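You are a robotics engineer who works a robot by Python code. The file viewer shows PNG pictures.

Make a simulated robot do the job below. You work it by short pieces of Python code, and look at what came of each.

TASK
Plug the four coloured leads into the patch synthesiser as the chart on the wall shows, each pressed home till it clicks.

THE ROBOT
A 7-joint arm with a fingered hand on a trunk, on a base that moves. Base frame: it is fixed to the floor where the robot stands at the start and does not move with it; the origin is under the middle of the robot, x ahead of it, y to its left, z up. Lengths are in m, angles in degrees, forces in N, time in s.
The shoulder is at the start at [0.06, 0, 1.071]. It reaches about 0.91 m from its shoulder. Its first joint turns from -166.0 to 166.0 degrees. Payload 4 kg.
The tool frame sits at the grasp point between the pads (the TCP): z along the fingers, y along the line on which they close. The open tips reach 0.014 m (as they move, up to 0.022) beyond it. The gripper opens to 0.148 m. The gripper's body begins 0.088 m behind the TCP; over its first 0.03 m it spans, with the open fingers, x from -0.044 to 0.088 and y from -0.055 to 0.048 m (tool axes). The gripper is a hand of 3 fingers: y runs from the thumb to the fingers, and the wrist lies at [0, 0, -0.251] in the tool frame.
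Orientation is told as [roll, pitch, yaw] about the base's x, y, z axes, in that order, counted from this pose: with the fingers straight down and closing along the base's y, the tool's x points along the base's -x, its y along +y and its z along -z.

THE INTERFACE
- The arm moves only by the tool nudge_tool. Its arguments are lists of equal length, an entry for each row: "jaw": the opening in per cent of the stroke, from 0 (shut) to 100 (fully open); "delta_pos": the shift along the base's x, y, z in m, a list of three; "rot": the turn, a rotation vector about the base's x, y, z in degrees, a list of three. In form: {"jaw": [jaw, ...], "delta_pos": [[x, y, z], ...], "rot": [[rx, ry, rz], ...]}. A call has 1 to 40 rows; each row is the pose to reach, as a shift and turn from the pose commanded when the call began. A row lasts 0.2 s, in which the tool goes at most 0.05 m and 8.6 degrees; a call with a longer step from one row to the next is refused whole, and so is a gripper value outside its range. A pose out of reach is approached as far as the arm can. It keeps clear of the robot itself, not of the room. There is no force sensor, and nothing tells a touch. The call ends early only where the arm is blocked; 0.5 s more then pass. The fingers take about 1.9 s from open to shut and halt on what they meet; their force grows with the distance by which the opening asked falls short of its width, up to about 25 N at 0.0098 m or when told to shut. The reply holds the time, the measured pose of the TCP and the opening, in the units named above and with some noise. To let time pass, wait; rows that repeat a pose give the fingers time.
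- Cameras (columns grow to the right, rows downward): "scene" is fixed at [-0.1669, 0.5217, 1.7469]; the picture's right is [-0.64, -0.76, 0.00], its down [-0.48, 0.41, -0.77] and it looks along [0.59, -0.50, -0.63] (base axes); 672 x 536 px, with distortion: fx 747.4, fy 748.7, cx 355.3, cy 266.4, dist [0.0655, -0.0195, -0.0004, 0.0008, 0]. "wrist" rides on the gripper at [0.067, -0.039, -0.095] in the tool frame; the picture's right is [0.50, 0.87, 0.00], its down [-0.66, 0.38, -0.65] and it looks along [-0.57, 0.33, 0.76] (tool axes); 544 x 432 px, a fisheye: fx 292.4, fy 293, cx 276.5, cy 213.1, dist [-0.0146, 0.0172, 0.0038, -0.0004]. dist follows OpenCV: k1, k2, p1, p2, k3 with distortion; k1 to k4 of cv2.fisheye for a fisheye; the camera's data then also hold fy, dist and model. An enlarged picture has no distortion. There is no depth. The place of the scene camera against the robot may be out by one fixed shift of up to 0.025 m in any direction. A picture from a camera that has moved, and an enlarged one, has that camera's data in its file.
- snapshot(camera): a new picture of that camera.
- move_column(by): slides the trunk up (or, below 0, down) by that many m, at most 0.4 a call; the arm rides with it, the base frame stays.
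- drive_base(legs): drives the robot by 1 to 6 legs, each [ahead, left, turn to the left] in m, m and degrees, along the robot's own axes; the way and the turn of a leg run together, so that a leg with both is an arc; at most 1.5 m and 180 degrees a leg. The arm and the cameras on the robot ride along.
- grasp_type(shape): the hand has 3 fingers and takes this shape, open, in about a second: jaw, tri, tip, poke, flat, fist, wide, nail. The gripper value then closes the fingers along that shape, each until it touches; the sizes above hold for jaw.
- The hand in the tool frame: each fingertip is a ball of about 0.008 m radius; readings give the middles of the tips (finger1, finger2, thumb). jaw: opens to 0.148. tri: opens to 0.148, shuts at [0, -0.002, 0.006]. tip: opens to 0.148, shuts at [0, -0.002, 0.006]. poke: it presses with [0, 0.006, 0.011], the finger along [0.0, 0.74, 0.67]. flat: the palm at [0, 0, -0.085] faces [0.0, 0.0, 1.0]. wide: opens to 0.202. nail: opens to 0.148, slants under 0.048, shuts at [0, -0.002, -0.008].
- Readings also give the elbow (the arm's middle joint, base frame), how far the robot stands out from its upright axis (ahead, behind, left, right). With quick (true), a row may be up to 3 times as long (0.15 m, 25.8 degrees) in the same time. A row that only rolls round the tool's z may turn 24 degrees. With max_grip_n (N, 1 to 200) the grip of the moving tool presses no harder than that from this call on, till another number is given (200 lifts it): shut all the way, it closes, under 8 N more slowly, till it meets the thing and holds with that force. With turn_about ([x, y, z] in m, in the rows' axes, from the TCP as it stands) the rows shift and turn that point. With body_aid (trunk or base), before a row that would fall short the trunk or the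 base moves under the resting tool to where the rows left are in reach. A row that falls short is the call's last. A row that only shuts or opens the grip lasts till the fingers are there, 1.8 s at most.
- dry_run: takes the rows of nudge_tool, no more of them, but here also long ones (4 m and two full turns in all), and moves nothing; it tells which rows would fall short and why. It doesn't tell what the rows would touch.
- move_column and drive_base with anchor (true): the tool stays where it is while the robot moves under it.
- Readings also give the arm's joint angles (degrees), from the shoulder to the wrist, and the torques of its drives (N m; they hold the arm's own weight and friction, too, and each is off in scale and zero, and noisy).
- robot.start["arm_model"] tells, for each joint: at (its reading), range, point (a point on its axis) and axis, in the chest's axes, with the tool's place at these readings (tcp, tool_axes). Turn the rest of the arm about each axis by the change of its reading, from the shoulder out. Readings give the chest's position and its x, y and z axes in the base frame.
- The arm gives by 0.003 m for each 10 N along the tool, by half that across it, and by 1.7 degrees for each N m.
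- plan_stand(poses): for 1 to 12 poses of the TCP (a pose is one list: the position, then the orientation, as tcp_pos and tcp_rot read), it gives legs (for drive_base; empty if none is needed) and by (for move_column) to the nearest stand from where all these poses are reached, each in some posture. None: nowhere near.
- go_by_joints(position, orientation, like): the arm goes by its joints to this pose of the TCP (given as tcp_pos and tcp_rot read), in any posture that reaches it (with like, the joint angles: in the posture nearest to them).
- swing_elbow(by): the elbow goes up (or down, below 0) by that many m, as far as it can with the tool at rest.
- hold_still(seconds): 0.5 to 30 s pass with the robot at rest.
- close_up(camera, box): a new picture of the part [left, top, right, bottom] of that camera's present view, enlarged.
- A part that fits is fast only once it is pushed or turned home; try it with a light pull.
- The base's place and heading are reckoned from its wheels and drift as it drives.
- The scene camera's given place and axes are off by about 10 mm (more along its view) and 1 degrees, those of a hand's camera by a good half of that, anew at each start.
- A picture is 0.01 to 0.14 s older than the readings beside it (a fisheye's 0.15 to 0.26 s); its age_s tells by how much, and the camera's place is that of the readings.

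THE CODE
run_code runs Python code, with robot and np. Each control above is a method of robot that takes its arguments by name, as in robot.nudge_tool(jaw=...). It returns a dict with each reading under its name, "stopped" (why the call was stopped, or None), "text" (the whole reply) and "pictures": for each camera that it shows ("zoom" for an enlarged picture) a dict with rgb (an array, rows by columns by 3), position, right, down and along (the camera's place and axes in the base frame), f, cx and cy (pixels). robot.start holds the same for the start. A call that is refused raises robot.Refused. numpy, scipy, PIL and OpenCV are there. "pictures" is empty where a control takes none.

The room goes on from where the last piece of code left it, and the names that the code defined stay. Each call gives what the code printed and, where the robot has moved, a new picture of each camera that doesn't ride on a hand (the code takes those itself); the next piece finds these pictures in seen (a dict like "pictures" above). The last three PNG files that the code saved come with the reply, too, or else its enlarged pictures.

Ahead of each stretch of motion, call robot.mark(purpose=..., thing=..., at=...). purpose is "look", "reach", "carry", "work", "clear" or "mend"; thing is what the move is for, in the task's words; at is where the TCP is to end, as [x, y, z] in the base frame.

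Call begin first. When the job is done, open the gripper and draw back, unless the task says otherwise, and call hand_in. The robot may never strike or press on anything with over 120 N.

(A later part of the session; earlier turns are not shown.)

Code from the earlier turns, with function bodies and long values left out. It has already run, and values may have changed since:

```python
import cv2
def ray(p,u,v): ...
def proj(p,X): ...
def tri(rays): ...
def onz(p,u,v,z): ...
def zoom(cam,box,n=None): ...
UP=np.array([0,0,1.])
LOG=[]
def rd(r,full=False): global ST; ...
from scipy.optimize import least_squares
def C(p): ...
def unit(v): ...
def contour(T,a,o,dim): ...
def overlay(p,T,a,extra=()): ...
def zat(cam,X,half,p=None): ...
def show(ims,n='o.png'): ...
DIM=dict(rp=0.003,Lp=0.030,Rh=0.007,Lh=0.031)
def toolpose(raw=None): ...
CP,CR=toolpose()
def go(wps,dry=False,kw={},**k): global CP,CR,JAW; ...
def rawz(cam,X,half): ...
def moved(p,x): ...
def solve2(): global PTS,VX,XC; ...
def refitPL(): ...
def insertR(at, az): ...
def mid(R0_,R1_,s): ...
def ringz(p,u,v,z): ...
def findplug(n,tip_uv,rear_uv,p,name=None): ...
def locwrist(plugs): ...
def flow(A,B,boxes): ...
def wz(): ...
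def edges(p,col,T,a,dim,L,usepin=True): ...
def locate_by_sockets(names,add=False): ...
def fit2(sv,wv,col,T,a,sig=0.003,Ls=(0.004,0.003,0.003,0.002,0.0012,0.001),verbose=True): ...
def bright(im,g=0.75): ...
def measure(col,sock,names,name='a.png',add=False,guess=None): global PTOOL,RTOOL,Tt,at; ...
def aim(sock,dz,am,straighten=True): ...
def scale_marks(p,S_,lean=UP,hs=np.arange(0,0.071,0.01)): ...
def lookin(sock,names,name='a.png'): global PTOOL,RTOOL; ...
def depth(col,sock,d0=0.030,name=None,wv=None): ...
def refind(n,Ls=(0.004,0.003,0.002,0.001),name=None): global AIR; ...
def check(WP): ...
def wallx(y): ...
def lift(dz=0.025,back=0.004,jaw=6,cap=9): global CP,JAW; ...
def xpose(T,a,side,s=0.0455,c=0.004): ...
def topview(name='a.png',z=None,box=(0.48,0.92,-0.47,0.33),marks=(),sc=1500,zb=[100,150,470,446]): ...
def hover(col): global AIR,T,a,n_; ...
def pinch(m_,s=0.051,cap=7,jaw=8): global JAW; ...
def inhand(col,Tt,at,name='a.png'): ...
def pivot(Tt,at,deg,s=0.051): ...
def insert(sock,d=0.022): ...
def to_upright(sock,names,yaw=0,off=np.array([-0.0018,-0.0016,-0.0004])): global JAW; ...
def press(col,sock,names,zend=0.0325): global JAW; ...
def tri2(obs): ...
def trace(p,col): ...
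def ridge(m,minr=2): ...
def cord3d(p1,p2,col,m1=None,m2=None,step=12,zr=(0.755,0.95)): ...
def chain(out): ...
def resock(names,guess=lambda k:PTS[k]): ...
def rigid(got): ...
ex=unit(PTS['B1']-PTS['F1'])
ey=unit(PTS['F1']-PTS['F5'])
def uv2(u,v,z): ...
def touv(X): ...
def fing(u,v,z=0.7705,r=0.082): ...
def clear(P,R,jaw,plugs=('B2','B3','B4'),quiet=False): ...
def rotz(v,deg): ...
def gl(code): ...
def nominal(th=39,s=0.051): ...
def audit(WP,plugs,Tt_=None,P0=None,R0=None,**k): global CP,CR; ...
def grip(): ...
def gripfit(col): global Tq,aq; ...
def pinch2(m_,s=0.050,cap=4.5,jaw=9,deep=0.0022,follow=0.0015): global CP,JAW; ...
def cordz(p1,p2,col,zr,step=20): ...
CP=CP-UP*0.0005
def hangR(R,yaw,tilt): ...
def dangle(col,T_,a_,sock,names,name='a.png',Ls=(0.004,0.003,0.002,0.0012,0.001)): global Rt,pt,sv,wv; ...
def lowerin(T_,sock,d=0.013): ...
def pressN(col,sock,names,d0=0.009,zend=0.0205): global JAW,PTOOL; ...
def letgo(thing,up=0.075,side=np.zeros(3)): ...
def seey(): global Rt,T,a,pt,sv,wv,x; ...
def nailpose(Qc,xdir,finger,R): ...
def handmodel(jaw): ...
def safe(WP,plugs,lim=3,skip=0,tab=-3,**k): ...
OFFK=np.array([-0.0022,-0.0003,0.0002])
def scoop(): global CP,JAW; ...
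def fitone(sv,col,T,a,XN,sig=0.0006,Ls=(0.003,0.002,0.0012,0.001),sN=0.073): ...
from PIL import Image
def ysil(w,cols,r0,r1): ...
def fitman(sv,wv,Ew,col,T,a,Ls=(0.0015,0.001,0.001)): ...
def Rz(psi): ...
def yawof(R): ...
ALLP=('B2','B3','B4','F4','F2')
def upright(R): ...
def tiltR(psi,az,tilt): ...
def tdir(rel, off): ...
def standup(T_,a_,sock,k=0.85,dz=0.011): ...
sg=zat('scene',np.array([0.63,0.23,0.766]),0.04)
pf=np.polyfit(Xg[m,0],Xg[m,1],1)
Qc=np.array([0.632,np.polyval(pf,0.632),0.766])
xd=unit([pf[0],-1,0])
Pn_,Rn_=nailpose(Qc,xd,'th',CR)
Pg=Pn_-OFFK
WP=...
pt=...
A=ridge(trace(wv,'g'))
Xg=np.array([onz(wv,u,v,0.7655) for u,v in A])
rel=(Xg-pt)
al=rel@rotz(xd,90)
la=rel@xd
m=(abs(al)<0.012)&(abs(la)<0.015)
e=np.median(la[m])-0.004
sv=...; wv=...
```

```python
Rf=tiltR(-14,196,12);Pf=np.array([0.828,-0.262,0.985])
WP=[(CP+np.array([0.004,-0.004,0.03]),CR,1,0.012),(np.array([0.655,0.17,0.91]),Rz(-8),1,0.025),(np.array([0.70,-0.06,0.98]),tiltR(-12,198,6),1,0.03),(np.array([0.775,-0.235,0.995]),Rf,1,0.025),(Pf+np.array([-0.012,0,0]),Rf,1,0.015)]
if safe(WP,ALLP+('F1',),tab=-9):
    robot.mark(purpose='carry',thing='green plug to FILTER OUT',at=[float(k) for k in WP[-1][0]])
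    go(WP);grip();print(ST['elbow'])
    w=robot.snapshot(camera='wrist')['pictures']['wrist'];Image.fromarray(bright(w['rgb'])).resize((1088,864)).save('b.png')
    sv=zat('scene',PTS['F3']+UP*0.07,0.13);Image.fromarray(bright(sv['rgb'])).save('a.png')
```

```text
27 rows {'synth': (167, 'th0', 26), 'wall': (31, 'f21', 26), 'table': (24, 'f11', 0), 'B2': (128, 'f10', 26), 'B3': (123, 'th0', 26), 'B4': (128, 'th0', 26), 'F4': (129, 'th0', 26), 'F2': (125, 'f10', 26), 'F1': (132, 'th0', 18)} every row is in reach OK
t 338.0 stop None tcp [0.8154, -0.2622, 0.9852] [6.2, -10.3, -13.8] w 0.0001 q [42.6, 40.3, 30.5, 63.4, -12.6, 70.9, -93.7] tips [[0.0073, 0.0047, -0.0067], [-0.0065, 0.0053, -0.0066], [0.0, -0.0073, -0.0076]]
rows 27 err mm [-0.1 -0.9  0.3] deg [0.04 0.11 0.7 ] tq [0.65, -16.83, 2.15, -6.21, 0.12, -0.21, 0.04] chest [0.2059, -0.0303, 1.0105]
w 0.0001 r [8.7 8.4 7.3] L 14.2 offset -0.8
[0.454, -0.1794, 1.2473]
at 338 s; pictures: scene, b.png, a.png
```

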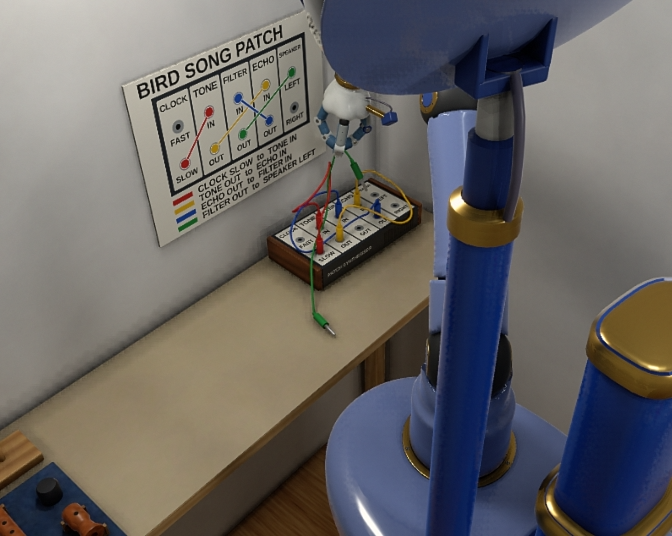

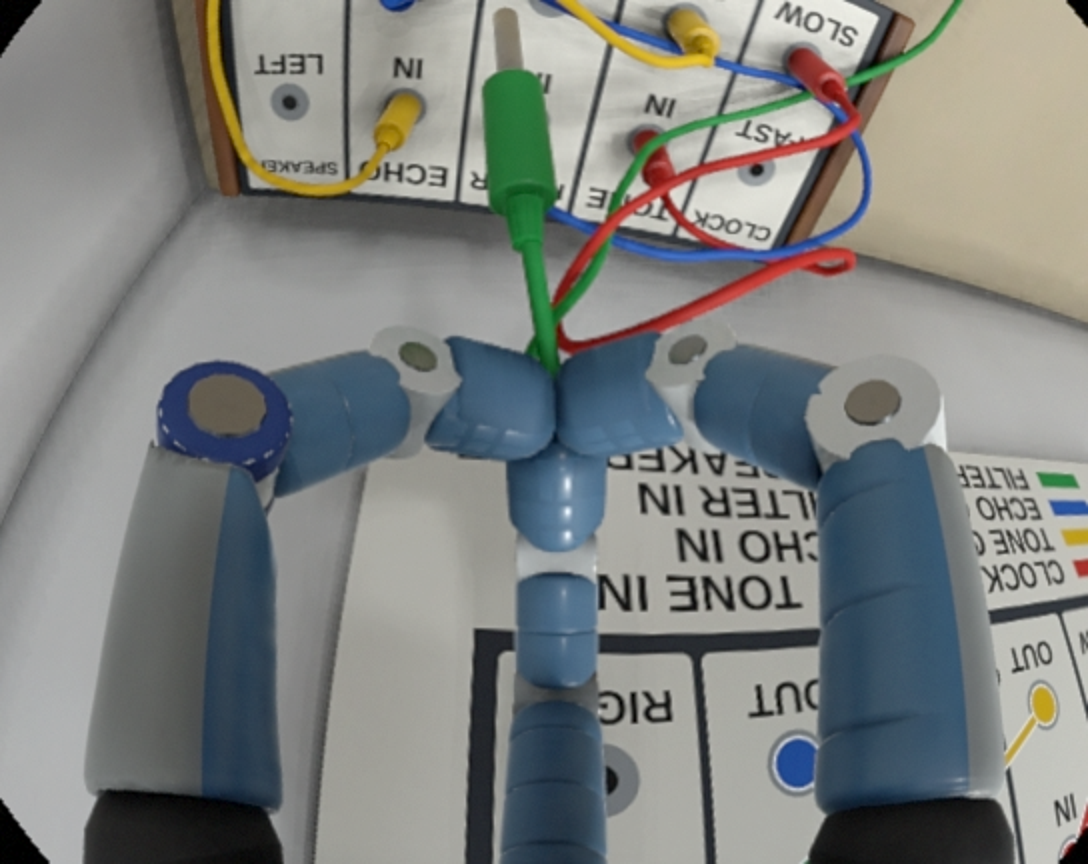

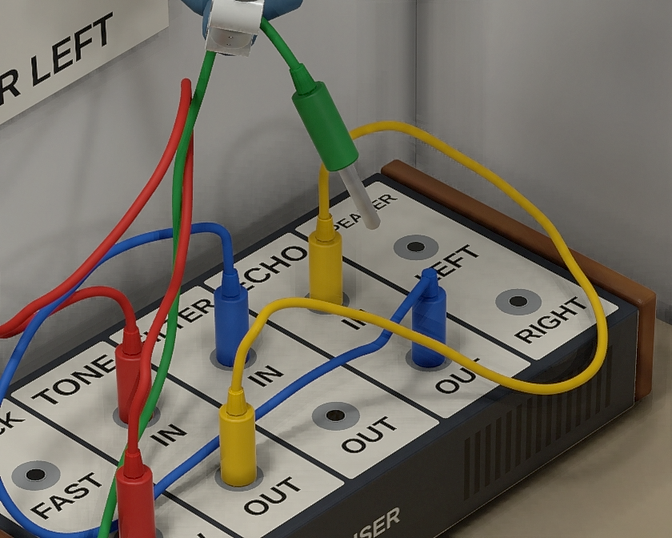

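```python
AIR=True
x,raw=locate_by_sockets(['B5','B1']);pt,Rt=toolpose(moved(raw,x));wf=moved(C(raw),x)
Tt,e=tri([ray(wf,252.5,5),ray(sv,376,227)]);Nn,e2=tri([ray(wf,263,122),ray(sv,298,65)]);print(Tt,e,Nn,e2,np.linalg.norm(Tt-Nn))
sv2=zat('scene',(Tt+Nn)/2,0.04);wv=moved(C(zoom('wrist',[195,0,325,130])),x)
T_,a_,sh=fit2(sv2,wv,'g',Tt,unit(Tt-Nn),sig=0.0003,Ls=(0.002,0.0015,0.001))
print('tip uvz',touv(T_)-touv(PTS['F3']),'az',np.degrees(np.arctan2(a_[1],a_[0])),'from vertical',np.degrees(np.arccos(-a_[2])),'N-tcp',T_-a_*0.073-pt,'T-tcp',T_-pt)
show([bright(overlay(wv,T_,a_,[])),bright(overlay(sv2,T_,a_,[]))],'a.png')
wb=moved(C(zoom('wrist',[250,0,370,96])),x);sb=zat('scene',PTS['F3']+UP*0.03,0.06)
for col in 'yb':
    for uv,c in cord3d(wb,sb,col,zr=(0.818,0.90),step=30): print(col,uv,[(touv(k)-touv(PTS['F3'])).round(4) for k in c])
show([bright(wb['rgb']),bright(sb['rgb'])],'b.png')
```

```text
sockets [('B5', 1.0), ('B1', 0.62)] shift [-0.5 -0.  -0.3] [-0.03  0.07  0.07] res mm 0.01
[ 0.7634 -0.2893  0.904 ] [np.float64(4.6077666836041585e-05), np.float64(4.607766683598377e-05)] [ 0.7905 -0.2743  0.9697] [np.float64(9.33116003649548e-05), np.float64(9.331160036484531e-05)] 0.07266870445942582
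g T [ 0.7631 -0.2886  0.9043] a [-0.3976 -0.2038 -0.8946] shift [-0.2 -0.3  0. ] n [[28, 20, 25, 11], [28, 16, 22, 11]] med 0.3
tip uvz [-0.0101 -0.0128  0.0881] az -152.86591826911487 from vertical 26.537575254457977 N-tcp [-0.023  -0.0109 -0.0153] T-tcp [-0.052  -0.0257 -0.0806]
y (89, 0) [array([-0.012 , -0.0054,  0.0513])]
y (114, 17) [array([-0.0113, -0.0018,  0.0536])]
y (135, 39) [array([-0.0098,  0.0013,  0.0554])]
y (156, 62) [array([-0.0084,  0.0045,  0.0575])]
y (413, 68) [array([-0.0178,  0.0336,  0.0805])]
y (176, 86) []
y (409, 98) [array([-0.015 ,  0.0345,  0.0796]), array([-0.002 ,  0.0532,  0.0057])]
y (195, 110) [array([-0.0066,  0.01  ,  0.0686])]
y (437, 110) [array([-0.0148,  0.0379,  0.0812]), array([-0.003 ,  0.056 ,  0.0161])]
y (386, 118) [array([-0.0121,  0.033 ,  0.0774])]
y (461, 128) [array([-0.014 ,  0.0412,  0.0825]), array([-0.0049,  0.0557,  0.0344]), array([-0.0033,  0.0582,  0.026 ])]
y (215, 133) [array([-0.0074,  0.0119,  0.0801]), array([-0.0041,  0.0136,  0.0648])]
y (396, 147) [array([-0.0096,  0.0354,  0.0774]), array([0.0017, 0.0494, 0.0224]), array([0.003 , 0.0512, 0.0156])]
y (439, 151) [array([-0.0106,  0.0404,  0.0796]), array([-0.0012,  0.0538,  0.0332]), array([0.0006, 0.0564, 0.0239])]
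y (236, 155) [array([-0.002 ,  0.0171,  0.0645])]
y (259, 176) [array([-0.0006,  0.0208,  0.0656])]
y (456, 176) [array([-0.0083,  0.0442,  0.0778]), array([-0.0009,  0.0546,  0.0439]), array([0.0012, 0.0577, 0.034 ])]
y (399, 177) [array([-0.0064,  0.0373,  0.0761]), array([0.0041, 0.0498, 0.0294]), array([0.0063, 0.0525, 0.0192])]
y (283, 194) [array([0.0006, 0.0245, 0.067 ])]
y (426, 198) [array([-0.0041,  0.0429,  0.0723]), array([0.0024, 0.0509, 0.0451])]
y (309, 209) [array([0.001 , 0.0284, 0.0683]), array([0.0143, 0.0388, 0.017 ]), array([0.0169, 0.0408, 0.0069])]
y (398, 212) [array([-0.0006,  0.0411,  0.0674]), array([0.0055, 0.0479, 0.0427])]
y (366, 218) [array([0.0006, 0.0365, 0.0688]), array([0.0092, 0.0451, 0.0349]), array([0.0123, 0.0482, 0.0223])]
b (29, 0) [array([-0.0068, -0.0142,  0.0295])]
b (59, 7) [array([-0.0069, -0.0096,  0.0309])]
b (81, 28) [array([-0.0052, -0.006 ,  0.0302])]
b (104, 49) [array([-0.0031, -0.002 ,  0.0288])]
b (127, 69) [array([-0.0012,  0.0019,  0.0279])]
b (150, 90) [array([0.0013, 0.0063, 0.0252])]
b (221, 107) [array([0.0013, 0.0183, 0.0254])]
b (247, 124) [array([0.0031, 0.0233, 0.0232])]
b (273, 141) [array([0.0052, 0.0289, 0.0201])]
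b (302, 152) [array([0.0061, 0.0345, 0.0186])]
b (330, 163) []
b (358, 174) []
b (385, 188) []
b (471, 203) [array([0.0093, 0.0692, 0.0115])]
b (510, 212) [array([0.0098, 0.0776, 0.0097])]
b (543, 219) [array([-0.0059,  0.0575,  0.0784]), array([-0.0038,  0.0611,  0.0691]), array([0.0101, 0.085 , 0.008 ])]
at 338 s; pictures: a.png, b.png
```

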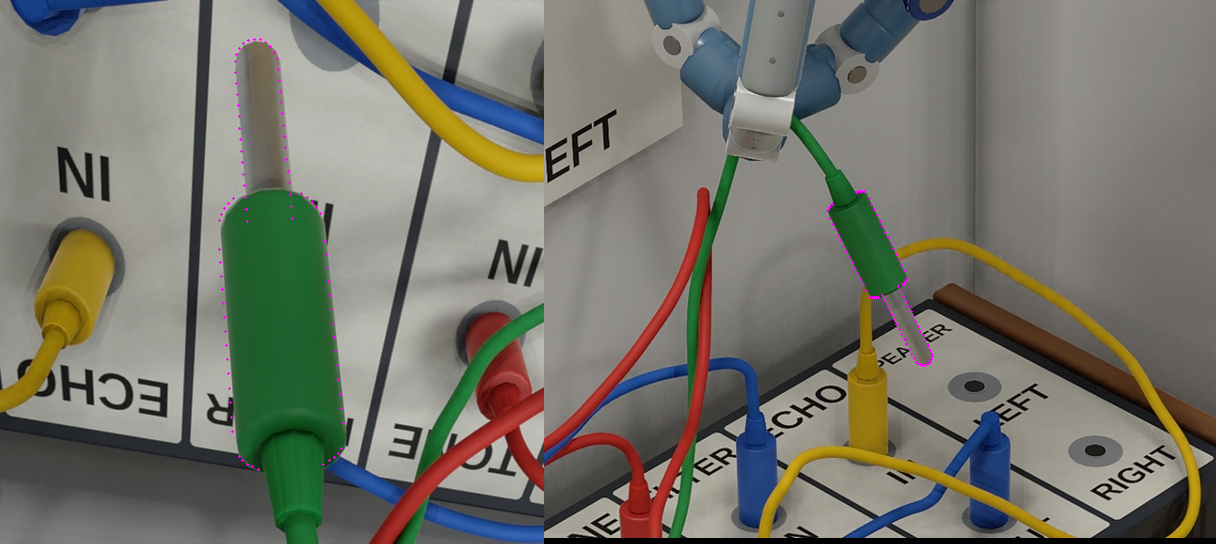

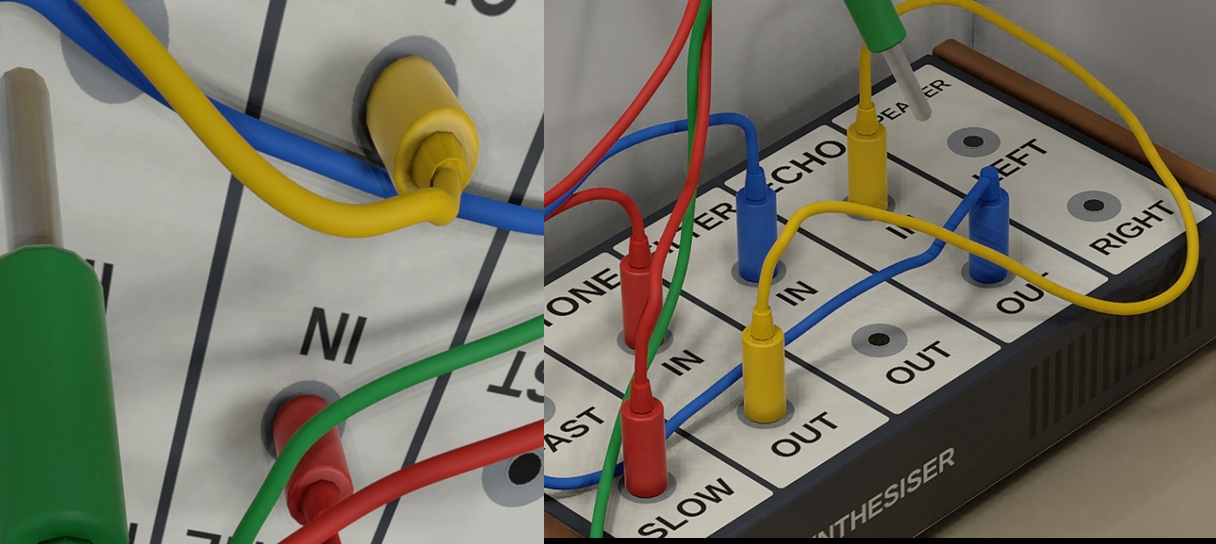

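```python
ALLP=('B2','B3','B4','F4','F2','F1')
def tipto(X): return CP+(X-T_)
F3=PTS['F3'];P0=CP.copy()
WP=[(tipto(F3+ex*0.008+ey*0.0+UP*0.078),CR,1,0.008),(tipto(F3+ex*0.009+UP*0.035),CR,1,0.012),(tipto(F3+ex*0.006+ey*0.001+UP*0.014),CR,1,0.008)]
if safe(WP,ALLP,lim=3):
    robot.mark(purpose='carry',thing='green plug to FILTER OUT',at=[float(k) for k in WP[-1][0]])
    go(WP)
    try: x,raw=locate_by_sockets(['B5','B1','F3'])
    except Exception as e: raw=robot.snapshot(camera='wrist')['pictures']['wrist'];print('no socket')
    pt,Rt=toolpose(moved(raw,x));Tp=T_+CP-P0
    sv2=zat('scene',Tp-a_*0.03,0.04);wv=moved(C(zoom('wrist',[195,0,325,130])),x)
    T_,a_,sh=fit2(sv2,wv,'g',Tp,a_,sig=0.0003,Ls=(0.004,0.003,0.002,0.0015,0.001))
    print('tip uvz',touv(T_)-touv(F3),'az',np.degrees(np.arctan2(a_[1],a_[0])),'from vertical',np.degrees(np.arccos(-a_[2])),'N-tcp',T_-a_*0.073-pt,'T-tcp',T_-pt)
    show([bright(overlay(wv,T_,a_,[F3])),bright(overlay(sv2,T_,a_,[F3]))],'a.png')
    Image.fromarray(bright(raw['rgb'])).resize((1088,864)).save('b.png')
```

```text
10 rows {'synth': (93, 'th0', 9), 'wall': (11, 'f21', 4), 'table': (150, 'th1', 9), 'B2': (51, 'f10', 9), 'B3': (48, 'th0', 9), 'B4': (64, 'th0', 9), 'F4': (75, 'th1', 9), 'F2': (59, 'f10', 9), 'F1': (79, 'f11', 9)} every row is in reach OK
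t 340.8 stop None tcp [0.8298, -0.2474, 0.9111] [6.2, -10.4, -13.9] w 0.0001 q [40.5, 44.1, 28.9, 70.1, -14.2, 60.4, -91.3] tips [[0.0073, 0.0047, -0.0067], [-0.0065, 0.0053, -0.0066], [0.0, -0.0073, -0.0076]]
rows 10 err mm [-0.1 -0.1 -0.1] deg [0.09 0.06 0.69] tq [0.03, -16.06, 2.23, -5.9, 0.09, -0.2, 0.05] chest [0.2058, -0.0302, 1.0105]
sockets [('B5', 1.0), ('B1', 1.0)] shift [-0.9 -0.2 -0.2] [-0.07  0.08  0.07] res mm 0.01
g T [ 0.777  -0.2699  0.8297] a [-0.4208 -0.1626 -0.8924] shift [ 0.  0. -0.] n [[23, 19, 20, 8], [20, 16, 19, 8]] med 0.49
tip uvz [0.0055 0.0045 0.0135] az -158.8733354732162 from vertical 26.81749788446038 N-tcp [-0.0219 -0.0109 -0.0155] T-tcp [-0.0526 -0.0228 -0.0806]
at 341 s; pictures: scene, a.png, b.png
```

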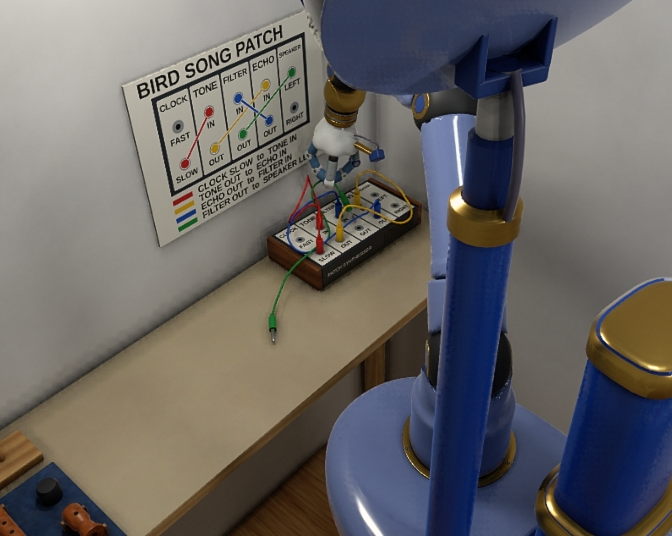

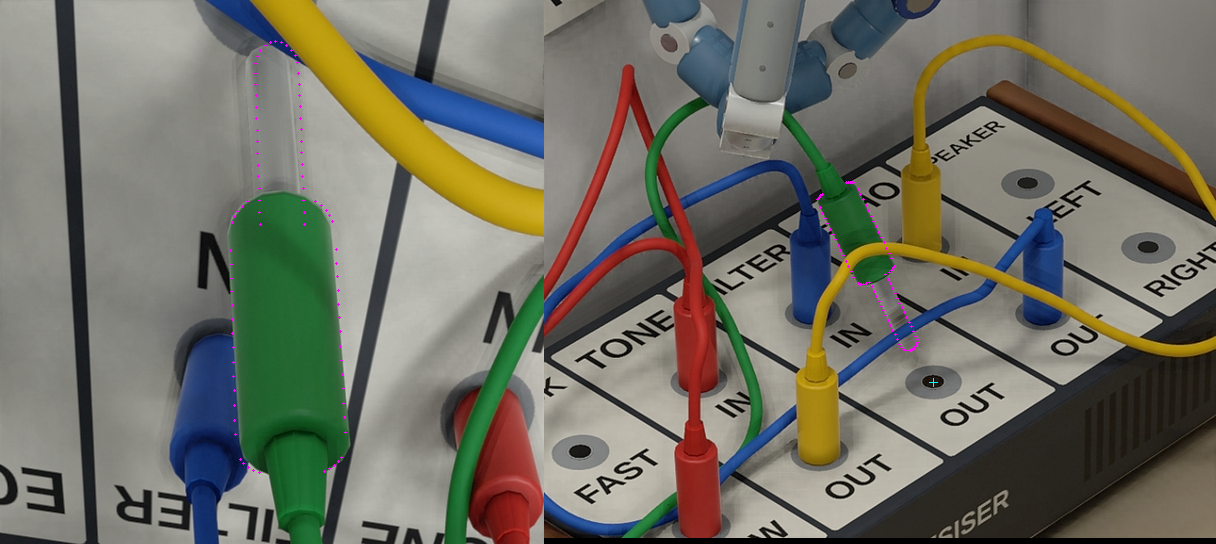

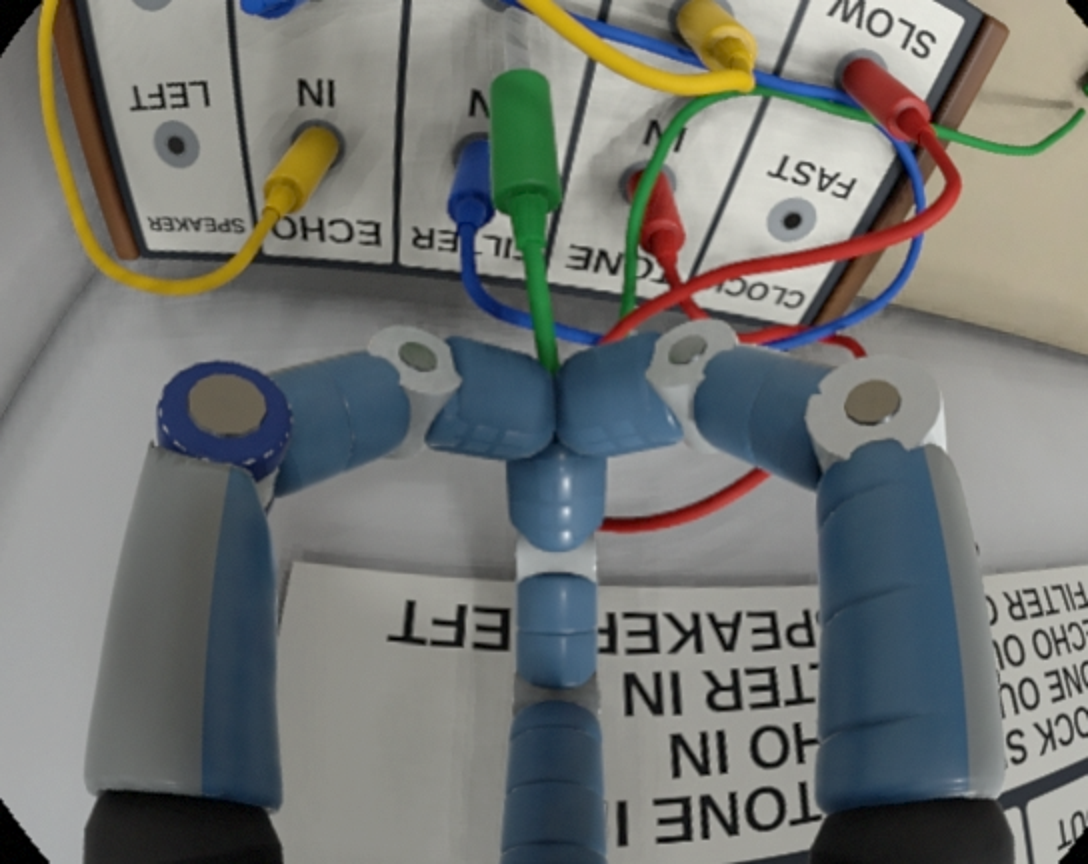

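```python
def fit3(views,col,T,a,Ls=(0.002,0.0015,0.001,0.001)):
    T=np.array(T,float);a=unit(a);T0_=T.copy()
    for L in Ls:
        ED=[edges(p,col,T,a,DIM,L,pin) for p,pin in views]
        RY=[np.array([ray(p,*e)[1] for e in E]) for (p,k),(E,ok,K) in zip(views,ED)]
        b1=unit(np.cross(a,[0,1,0]));b2=np.cross(a,b1);un=lambda x:(T+x[:3],unit(a+b1*x[3]/0.04+b2*x[4]/0.04))
        def rs(x):
            TT,aa=un(x);r=[]
            for (p,k),(E,ok,K),D in zip(views,ED,RY):
                o=p['position'];X,N,_=contour(TT,aa,o,DIM);W_=X-o;e=D*np.sum(W_*D,1)[:,None]-W_
                r+=list(np.sum(e*N,1)[ok]/0.0002)
            return np.r_[r,(TT-T0_)/0.01]
        f=least_squares(rs,np.zeros(5),x_scale=1e-3,loss='cauchy');T,a=un(f.x)
    print('n',[[int((ok&(K==k)).sum()) for k in range(4)] for E,ok,K in ED],'med',np.median(abs(f.fun)).round(2))
    return T,a
def rep(sock): print('tip-sock',((T_-PTS[sock])*1e3).round(1),'az %.0f'%np.degrees(np.arctan2(a_[1],a_[0])),'lean %.1f'%np.degrees(np.arccos(-a_[2])),'N-tcp',(T_-a_*0.073-pt).round(4))
sv3=zat('scene',Tp-a_*0.025,0.015)
T_,a_=fit3([(sv3,False),(wv,False)],'g',Tp,unit([-0.3976,-0.2038,-0.8946]));rep('F3');print((Tp-F3)*1e3)
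show([bright(overlay(wv,T_,a_,[F3])),bright(overlay(sv3,T_,a_,[F3]))],'a.png')
```

```text
n [[23, 19, 0, 0], [20, 18, 0, 0]] med 0.94
tip-sock [ 7.1  4.2 12.5] az -154 lean 24.7 N-tcp [-0.0231 -0.0105 -0.0152]
[ 5.8814  1.552  14.    ]
at 341 s; pictures: a.png
```

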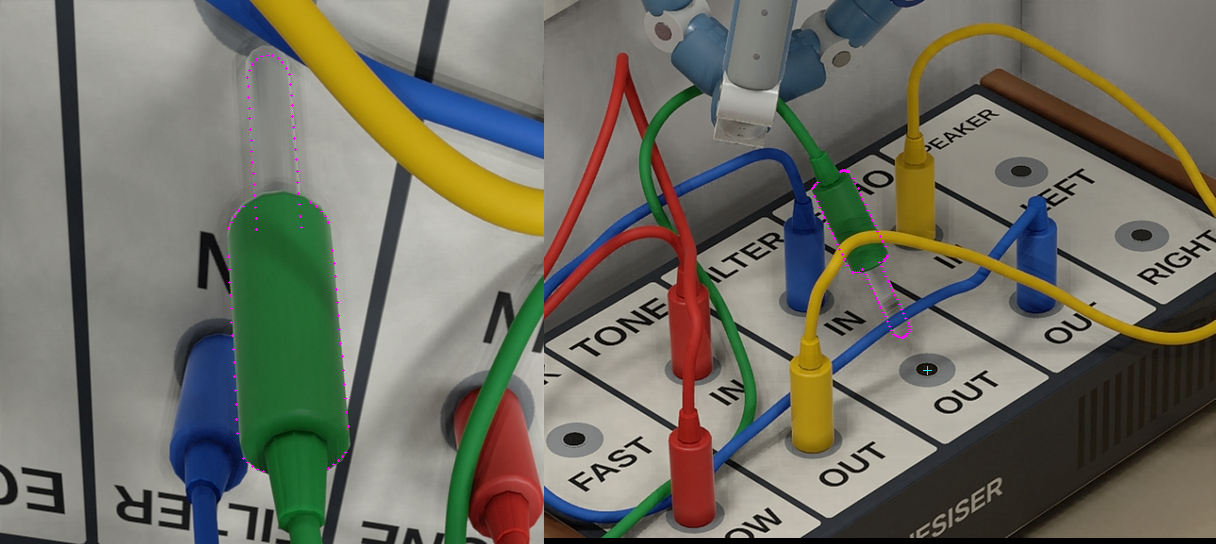

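```python
def avgz(cam,box,n=4):
    zs=[zoom(cam,box) for _ in range(n)];z=dict(zs[0]);z['rgb']=np.mean([k['rgb'] for k in zs],0).round().astype(np.uint8);return z
def crop(p,X,h,sc,marks=(),lo=None,hi=None):
    u,v=proj(p,X)[0];u0=int(np.clip(u-h,0,p['rgb'].shape[1]-2*h));v0=int(np.clip(v-h,0,p['rgb'].shape[0]-2*h))
    c=p['rgb'][v0:v0+2*h,u0:u0+2*h].astype(float);g=c.mean(2);lo=np.percentile(g,15) if lo is None else lo;hi=np.percentile(g,99.5) if hi is None else hi
    c=np.clip((c-lo)/(hi-lo),0,1)*255;c=cv2.resize(c.astype(np.uint8),None,fx=sc,fy=sc,interpolation=cv2.INTER_CUBIC)
    for M,col in marks:
        for uu,vv in proj(p,np.atleast_2d(M)): cv2.circle(c,(int((uu-u0+0.5)*sc),int((vv-v0+0.5)*sc)),1,col,-1)
    return c,(u0,v0)
def pinpts(T,a,o):
    X,N,K=contour(T,a,o,DIM);return X
wv4=moved(C(zoom('wrist',[215,0,305,90])),x)
ims=[]
for p in (sv3,wv4):
    h=70 if p is sv3 else 140
    c,o_=crop(p,T_-a_*0.018,h,280/h,[(pinpts(T_,a_,p['position']),(255,0,255))]);ims.append(c);print(o_)
show(ims,'a.png')
show([crop(p,T_-a_*0.018,h,280/h)[0] for p,h in ((sv3,70),(wv4,140))],'b.png')
```

```text
(268, 220)
(132, 74)
at 341 s; pictures: a.png, b.png
```

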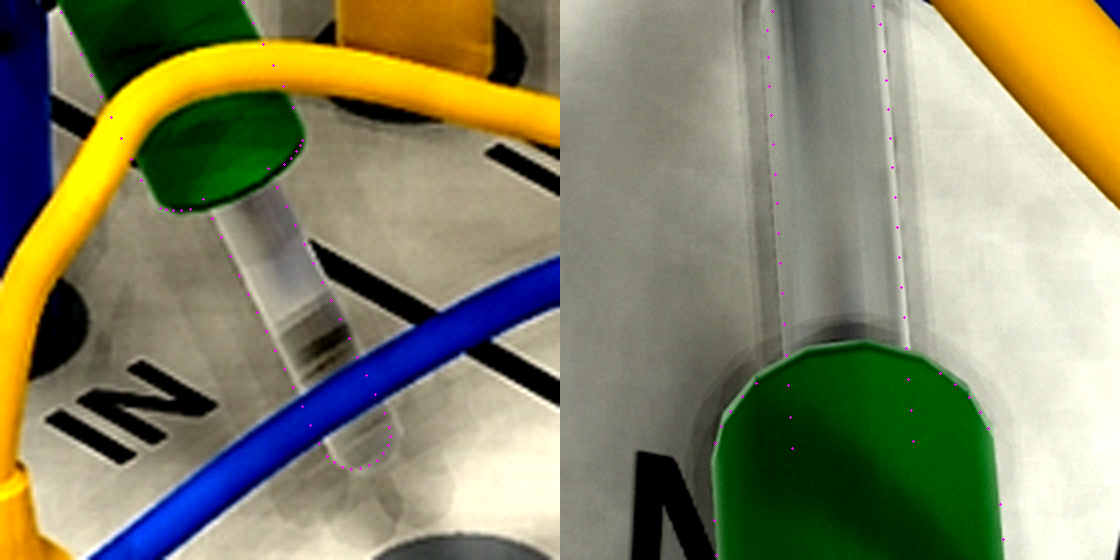

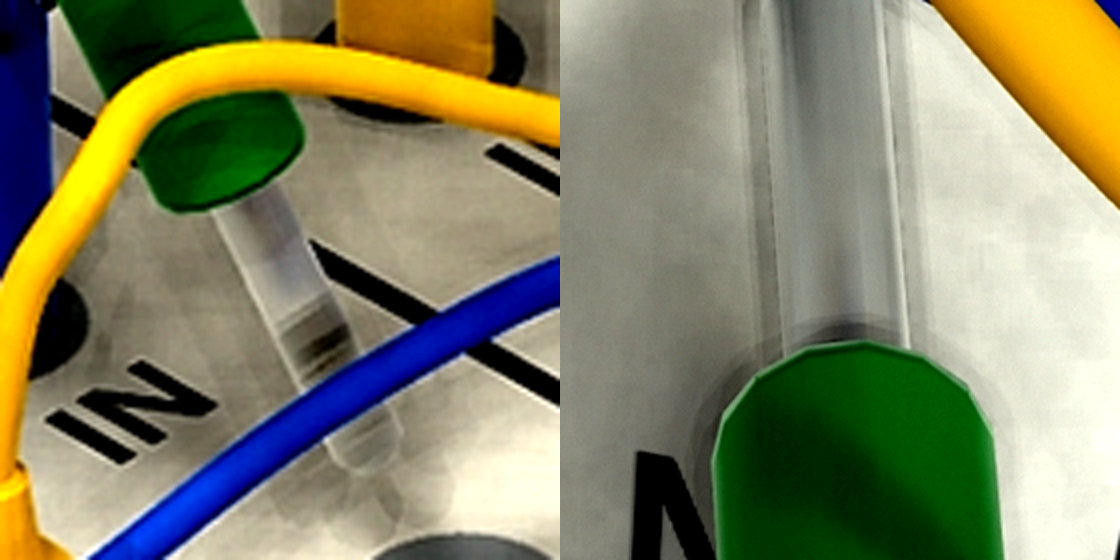

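```python
T_=F3+np.array([0.0062,0.0039,0.0125]);a_=unit([-0.40,-0.185,-0.897]);dl=unit(a_*[1,1,0]);P0=CP.copy()
WP=[(tipto(F3+dl*0.0012+UP*0.003),CR,1,0.003)]
if safe(WP,ALLP):
    robot.mark(purpose='carry',thing='green plug to FILTER OUT',at=[float(k) for k in WP[-1][0]])
    go(WP)
    x,raw=locate_by_sockets(['B5','B1']);pt,Rt=toolpose(moved(raw,x));Tp=T_+CP-P0
    sv3=zat('scene',Tp-a_*0.02,0.015);wv=moved(C(zoom('wrist',[195,0,325,130])),x);wv4=moved(C(zoom('wrist',[215,0,305,90])),x)
    T_,a_=fit3([(sv3,True),(wv,False)],'g',Tp,a_,Ls=(0.0015,0.001,0.001));rep('F3')
    show([crop(p,T_-a_*0.012,h,280/h,[(pinpts(T_,a_,p['position']),(255,0,255)),(F3,(0,255,255))],lo=10)[0] for p,h in ((sv3,70),(wv4,180))],'a.png')
```

```text
6 rows {'synth': (83, 'th0', 5), 'wall': (15, 'f21', 0), 'table': (140, 'th1', 5), 'B2': (46, 'f10', 4), 'B3': (40, 'th0', 5), 'B4': (56, 'th0', 4), 'F4': (62, 'th1', 5), 'F2': (47, 'f10', 5), 'F1': (72, 'f11', 4)} every row is in reach OK
t 342.7 stop None tcp [0.8215, -0.2533, 0.9019] [6.2, -10.4, -13.9] w 0.0001 q [41.8, 43.8, 28.9, 72.6, -14.1, 58.4, -92.0] tips [[0.0073, 0.0047, -0.0067], [-0.0065, 0.0053, -0.0066], [0.0, -0.0073, -0.0076]]
rows 6 err mm [-1.6 -0.2 -0.4] deg [0.24 0.06 0.69] tq [0.21, -16.68, 2.42, -5.83, 0.16, -0.19, 0.05] chest [0.2058, -0.0302, 1.0105]
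sockets [('B5', 1.0), ('B1', 1.0)] shift [-0.4 -0.8 -0. ] [-0.17  0.02  0.09] res mm 0.01
n [[23, 20, 19, 11], [26, 15, 0, 0]] med 0.9
tip-sock [-3.9  0.7  3.9] az -160 lean 27.3 N-tcp [-0.0221 -0.0103 -0.0158]
at 343 s; pictures: scene, a.png
```

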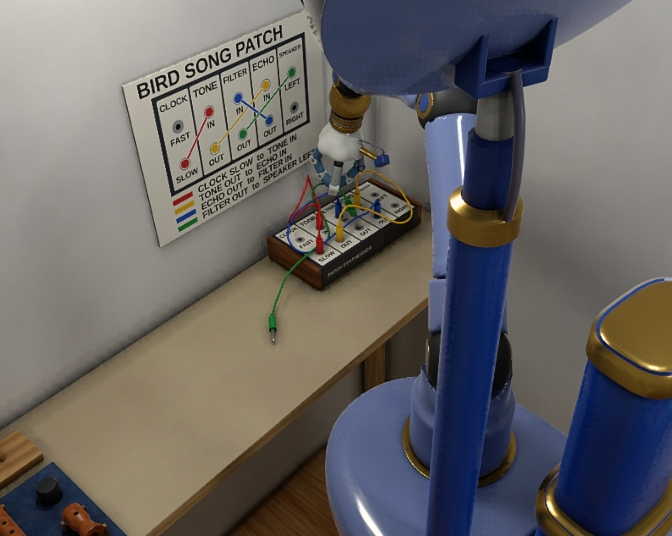

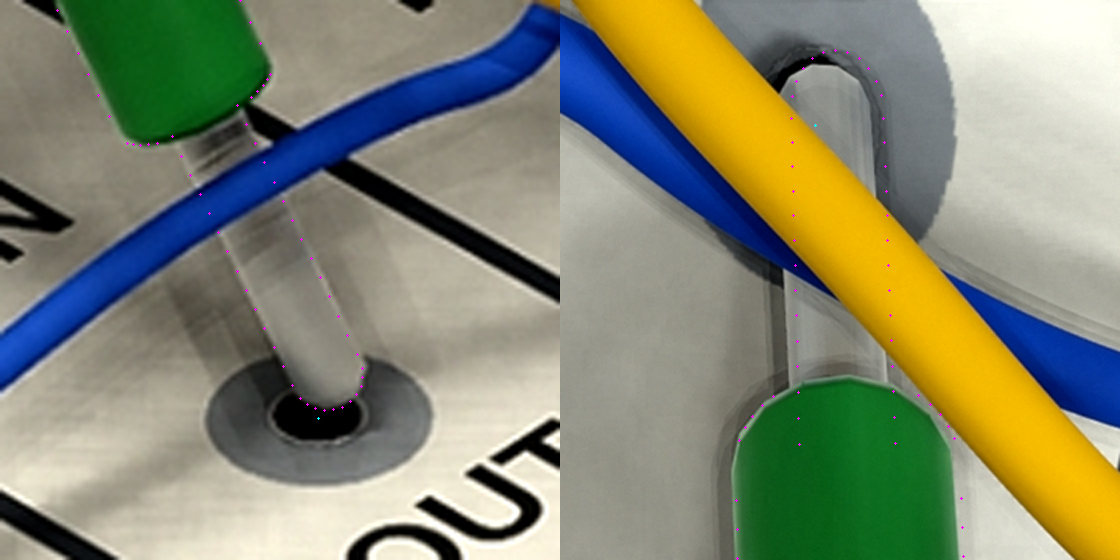

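```python
def cr2ray(p,X,h,u,v):
    _,(u0,v0)=crop(p,X,h,280/h);sc=280/h;return ray(p,u0+u/sc-0.5,v0+v/sc-0.5)
Xc=T_-a_*0.012
Sc,e=tri([cr2ray(sv3,Xc,70,329,374),cr2ray(wv4,Xc,180,266,109)]);print((Sc-F3)*1e3,e)
ah=unit([-0.41,-0.175,-0.895]);Th=Sc+ah*0.003;print((Th-F3)*1e3)
show([crop(p,Xc,h,280/h,[(pinpts(Th,ah,p['position']),(255,0,255)),(F3,(0,255,255))],lo=10)[0] for p,h in ((sv3,70),(wv4,180))],'a.png')
```

```text
[-2.299   0.5549  6.1883] [np.float64(0.0001588304870843384), np.float64(0.0001588304870843293)]
[-3.5292  0.0298  3.503 ]
at 343 s; pictures: a.png
```

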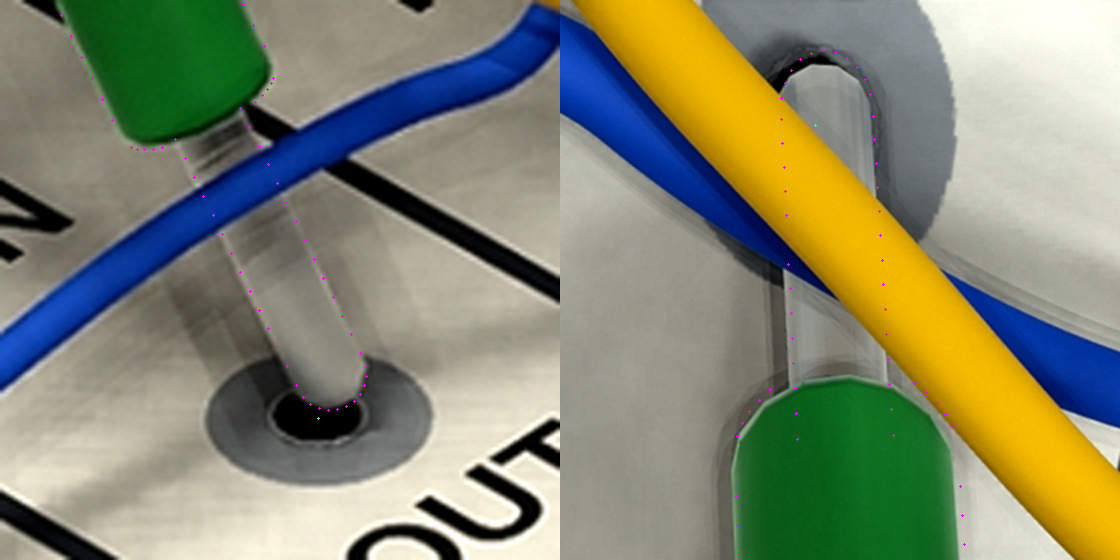

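```python
T_=F3+np.array([-0.0028,0.0,0.003]);a_=ah;P0=CP.copy()
WP=[(tipto(F3+np.array([-0.0009,-0.0003,0.0012])),CR,1,0.0012),(tipto(F3+np.array([-0.0017,-0.0006,-0.004])),CR,1,0.002)]
if safe(WP,ALLP):
    robot.mark(purpose='carry',thing='green plug into FILTER OUT',at=[float(k) for k in WP[-1][0]])
    go(WP)
    x,raw=locate_by_sockets(['B5','B1']);pt,Rt=toolpose(moved(raw,x));Tp=T_+CP-P0
    sv3=zat('scene',Tp-a_*0.02,0.015);wv=moved(C(zoom('wrist',[195,0,325,130])),x);wv4=moved(C(zoom('wrist',[215,0,305,90])),x)
    T_,a_=fit3([(sv3,True),(wv,False)],'g',Tp,a_,Ls=(0.0015,0.001,0.001));rep('F3')
    show([crop(p,T_-a_*0.012,h,280/h,[(pinpts(T_,a_,p['position']),(255,0,255)),(F3,(0,255,255))],lo=10)[0] for p,h in ((sv3,70),(wv4,180))],'a.png')
```

```text
6 rows {'synth': (76, 'th0', 5), 'wall': (20, 'f21', 1), 'table': (133, 'th1', 5), 'B2': (40, 'f10', 4), 'B3': (33, 'th0', 5), 'B4': (50, 'th0', 5), 'F4': (57, 'th1', 5), 'F2': (42, 'f10', 5), 'F1': (67, 'f11', 5)} every row is in reach OK
t 344.4 stop None tcp [0.8241, -0.2528, 0.8941] [6.2, -10.4, -13.9] w 0.0001 q [41.7, 44.4, 28.7, 72.8, -14.3, 57.6, -92.0] tips [[0.0073, 0.0047, -0.0067], [-0.0065, 0.0053, -0.0066], [0.0, -0.0073, -0.0076]]
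rows 6 err mm [ 0.3 -0.2  0.5] deg [ 0.1  -0.03  0.67] tq [0.26, -16.91, 2.17, -5.79, 0.1, -0.16, 0.05] chest [0.2058, -0.0302, 1.0105]
sockets [('B5', 1.0), ('B1', 1.0)] shift [-1.4 -1.2 -0.3] [-0.18  0.11  0.04] res mm 0.01
n [[24, 16, 20, 11], [26, 15, 0, 0]] med 0.76
tip-sock [-1.  -0.5 -3.5] az -157 lean 26.5 N-tcp [-0.0225 -0.0095 -0.0164]
at 344 s; pictures: scene, a.png
```

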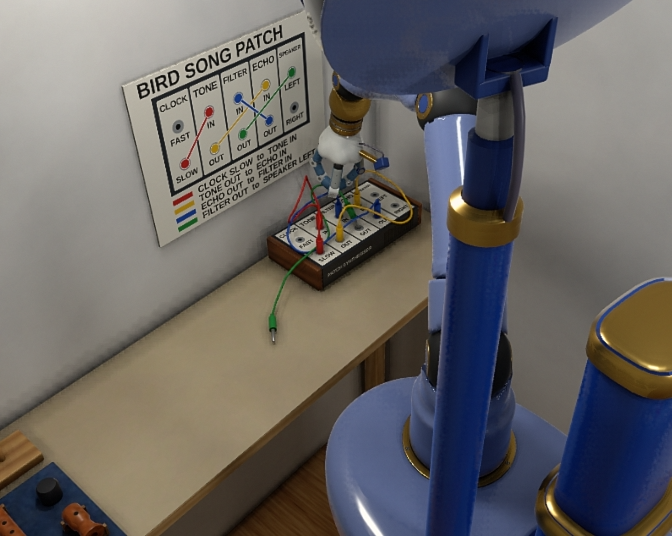

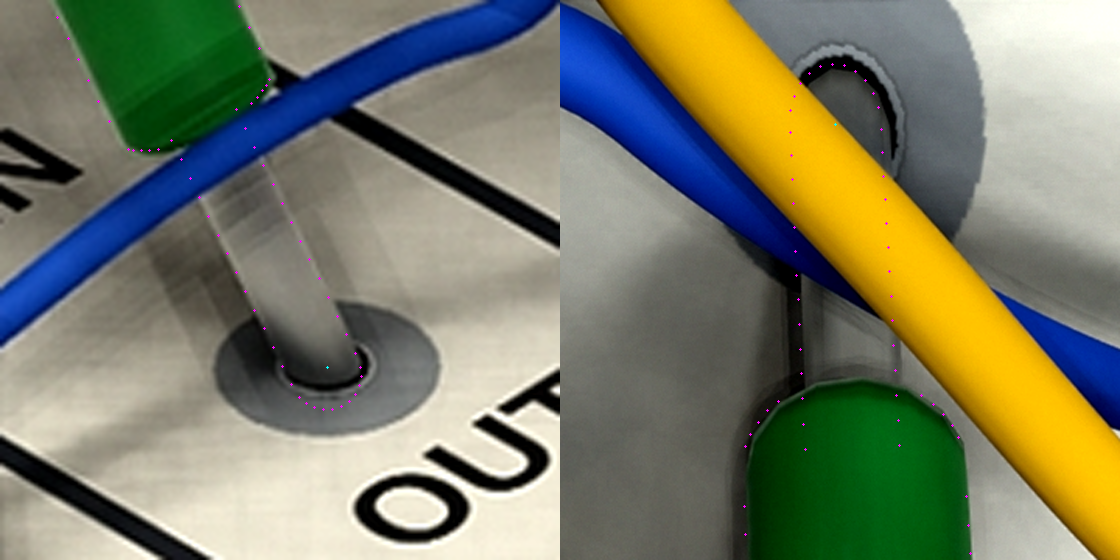

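```python
def arcpose(sock,psi,az,dl,t,phi,d,Lc,lat=0.0):
    R=tiltR(psi,az,t);a=dl*np.sin(np.radians(phi))-UP*np.cos(np.radians(phi));N=PTS[sock]+dl*lat-UP*d-a*0.073
    th0=np.radians(t+1.5);th1=np.radians(90-phi);m=(th0+th1)/2;ch=Lc*np.sinc((th1-th0)/2/np.pi)
    Cc=N-(dl*np.cos(m)-UP*np.sin(m))*ch;return Cc-R@np.array([0,0,-0.003]),R
dl=unit(a_*[1,1,0]);Pm,Rm=arcpose('F3',-14,196,dl,12,26.5,0.0035,0.0322,0.001);corr=CP-Pm;print('model vs true',(pt-Pm)*1e3,corr*1e3)
WP=[]
for t,phi,d,lat in [(16,20,0.0055,0.001),(22,12,0.0075,0.0007),(28,5,0.0098,0.0003),(30,0,0.0118,0)]:
    P,R=arcpose('F3',-14,196,dl,t,phi,d,0.0322,lat);WP.append((P+corr,R,1,0.005));print((P+corr).round(4))
if safe(WP,ALLP,wdeg=3):
    robot.mark(purpose='carry',thing='green plug into FILTER OUT',at=[float(k) for k in WP[-1][0]])
    go(WP,wdeg=3);print(ST['elbow'])
    try: x,raw=locate_by_sockets(['B5','B1'])
    except Exception: raw=robot.snapshot(camera='wrist')['pictures']['wrist'];print('no socket')
    pt,Rt=toolpose(moved(raw,x))
    sv3=zat('scene',F3+UP*0.02,0.015);wv=moved(C(rawz('wrist',F3+UP*0.04,0.028)),x)
    T_,a_=fit3([(sv3,True),(wv,False)],'g',F3-UP*0.009,-UP,Ls=(0.004,0.003,0.002,0.001));rep('F3')
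    show([bright(overlay(wv,T_,a_,[F3])),bright(overlay(sv3,T_,a_,[F3]))],'a.png')
```

```text
model vs true [-0.7116 -0.3837 -0.0686] [ 0.5083  1.1036 -0.0908]
[ 0.816  -0.2555  0.8978]
[ 0.8049 -0.2602  0.9013]
[ 0.7948 -0.2645  0.9024]
[ 0.7877 -0.2675  0.9016]
9 rows {'synth': (77, 'th0', 0), 'wall': (24, 'f21', 0), 'table': (134, 'th1', 0), 'B2': (41, 'f10', 0), 'B3': (34, 'th0', 0), 'B4': (50, 'th0', 0), 'F4': (41, 'th1', 8), 'F2': (40, 'f10', 2), 'F1': (67, 'f11', 0)} every row is in reach OK
t 346.6 stop None tcp [0.7878, -0.2678, 0.9015] [15.9, -26.0, -17.1] w 0.0001 q [63.9, 37.1, 41.7, 95.9, -2.5, 33.7, -107.8] tips [[0.0073, 0.0047, -0.0067], [-0.0065, 0.0053, -0.0066], [0.0, -0.0073, -0.0076]]
rows 9 err mm [-0.  -0.5 -1.2] deg [-0.18 -0.13  0.52] tq [0.23, -12.68, 2.56, -5.46, 0.09, -0.1, 0.02] chest [0.2058, -0.0301, 1.0105]
[0.3877, -0.2224, 1.2631]
no socket
Traceback (most recent call last):
  File "code218", line 15, in <module>
    sv3=zat('scene',F3+UP*0.02,0.015);wv=moved(C(rawz('wrist',F3+UP*0.04,0.028)),x)
  File "code13", line 83, in zat
    p=p or camnow(cam);u,v=proj(p,X)[0];H,Wd=p['rgb'].shape[:2]
           ~~~~~~^^^^^
  File "code13", line 81, in camnow
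    def camnow(cam): return C(robot.snapshot(camera=cam)['pictures'][cam])
                            ~^^^^^^^^^^^^^^^^^^^^^^^^^^^^^^^^^^^^^^^^^^^^^
  File "code13", line 4, in C
    return corr(p,kind,XC)
TypeError: 'numpy.ndarray' object is not callable
at 347 s; pictures: scene
```

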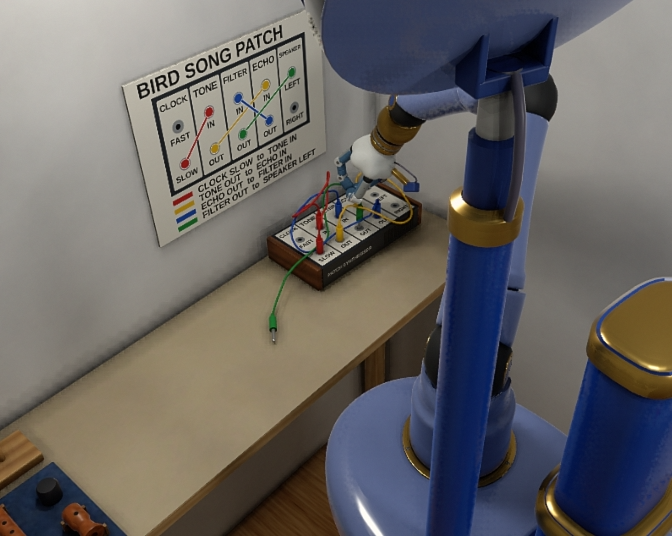

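```python
import linecache,ast
offc=corr.copy()
found=[]
for i in range(1,220):
    L=linecache.getlines('code%d'%i)
    if not L: continue
    src=''.join(L)
    if 'def corr(' in src:
        for nd in ast.parse(src).body:
            if isinstance(nd,ast.FunctionDef) and nd.name=='corr': found.append((i,ast.get_source_segment(src,nd)))
for f_ in found: print(f_[0],f_[1])
```

```text
12 def corr(p,kind,x,stand=1):
    R=camR(p);o=np.array(p['position'],float)
    c=x[:6] if kind=='s' else x[6:12]
    o=o+R@c[:3];R=R@Rot.from_rotvec(c[3:]).as_matrix()
    if stand==0:
        Rz=Rot.from_rotvec([0,0,x[14]]).as_matrix();o=Rz@o+np.r_[x[12:14],0];R=Rz@R
    q=dict(p);q.update(position=o,right=R[:,0],down=R[:,1],along=R[:,2]);return q
at 347 s; pictures: none, as the robot has not moved
```

```python
exec(found[-1][1])
try: x,raw=locate_by_sockets(['B5','B1'])
except Exception as e: raw=robot.snapshot(camera='wrist')['pictures']['wrist'];print('no socket',e)
pt,Rt=toolpose(moved(raw,x))
sv3=zat('scene',F3+UP*0.02,0.015);wv=moved(C(rawz('wrist',F3+UP*0.04,0.028)),x)
T_,a_=fit3([(sv3,True),(wv,False)],'g',F3-UP*0.009,-UP,Ls=(0.004,0.003,0.002,0.001));rep('F3')
show([bright(overlay(wv,T_,a_,[F3])),bright(overlay(sv3,T_,a_,[F3]))],'a.png')
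Image.fromarray(bright(raw['rgb'])).resize((1088,864)).save('b.png')
```

```text
sockets [('B5', 1.0), ('B1', 0.94)] shift [-0.5 -0.4  1. ] [-0.04 -0.04 -0.01] res mm 0.01
n [[24, 8, 20, 11], [18, 3, 0, 0]] med 0.89
tip-sock [ 2.6 -2.  -9.3] az -4 lean 4.4 N-tcp [-0.0183 -0.008  -0.0217]
at 347 s; pictures: a.png, b.png
```

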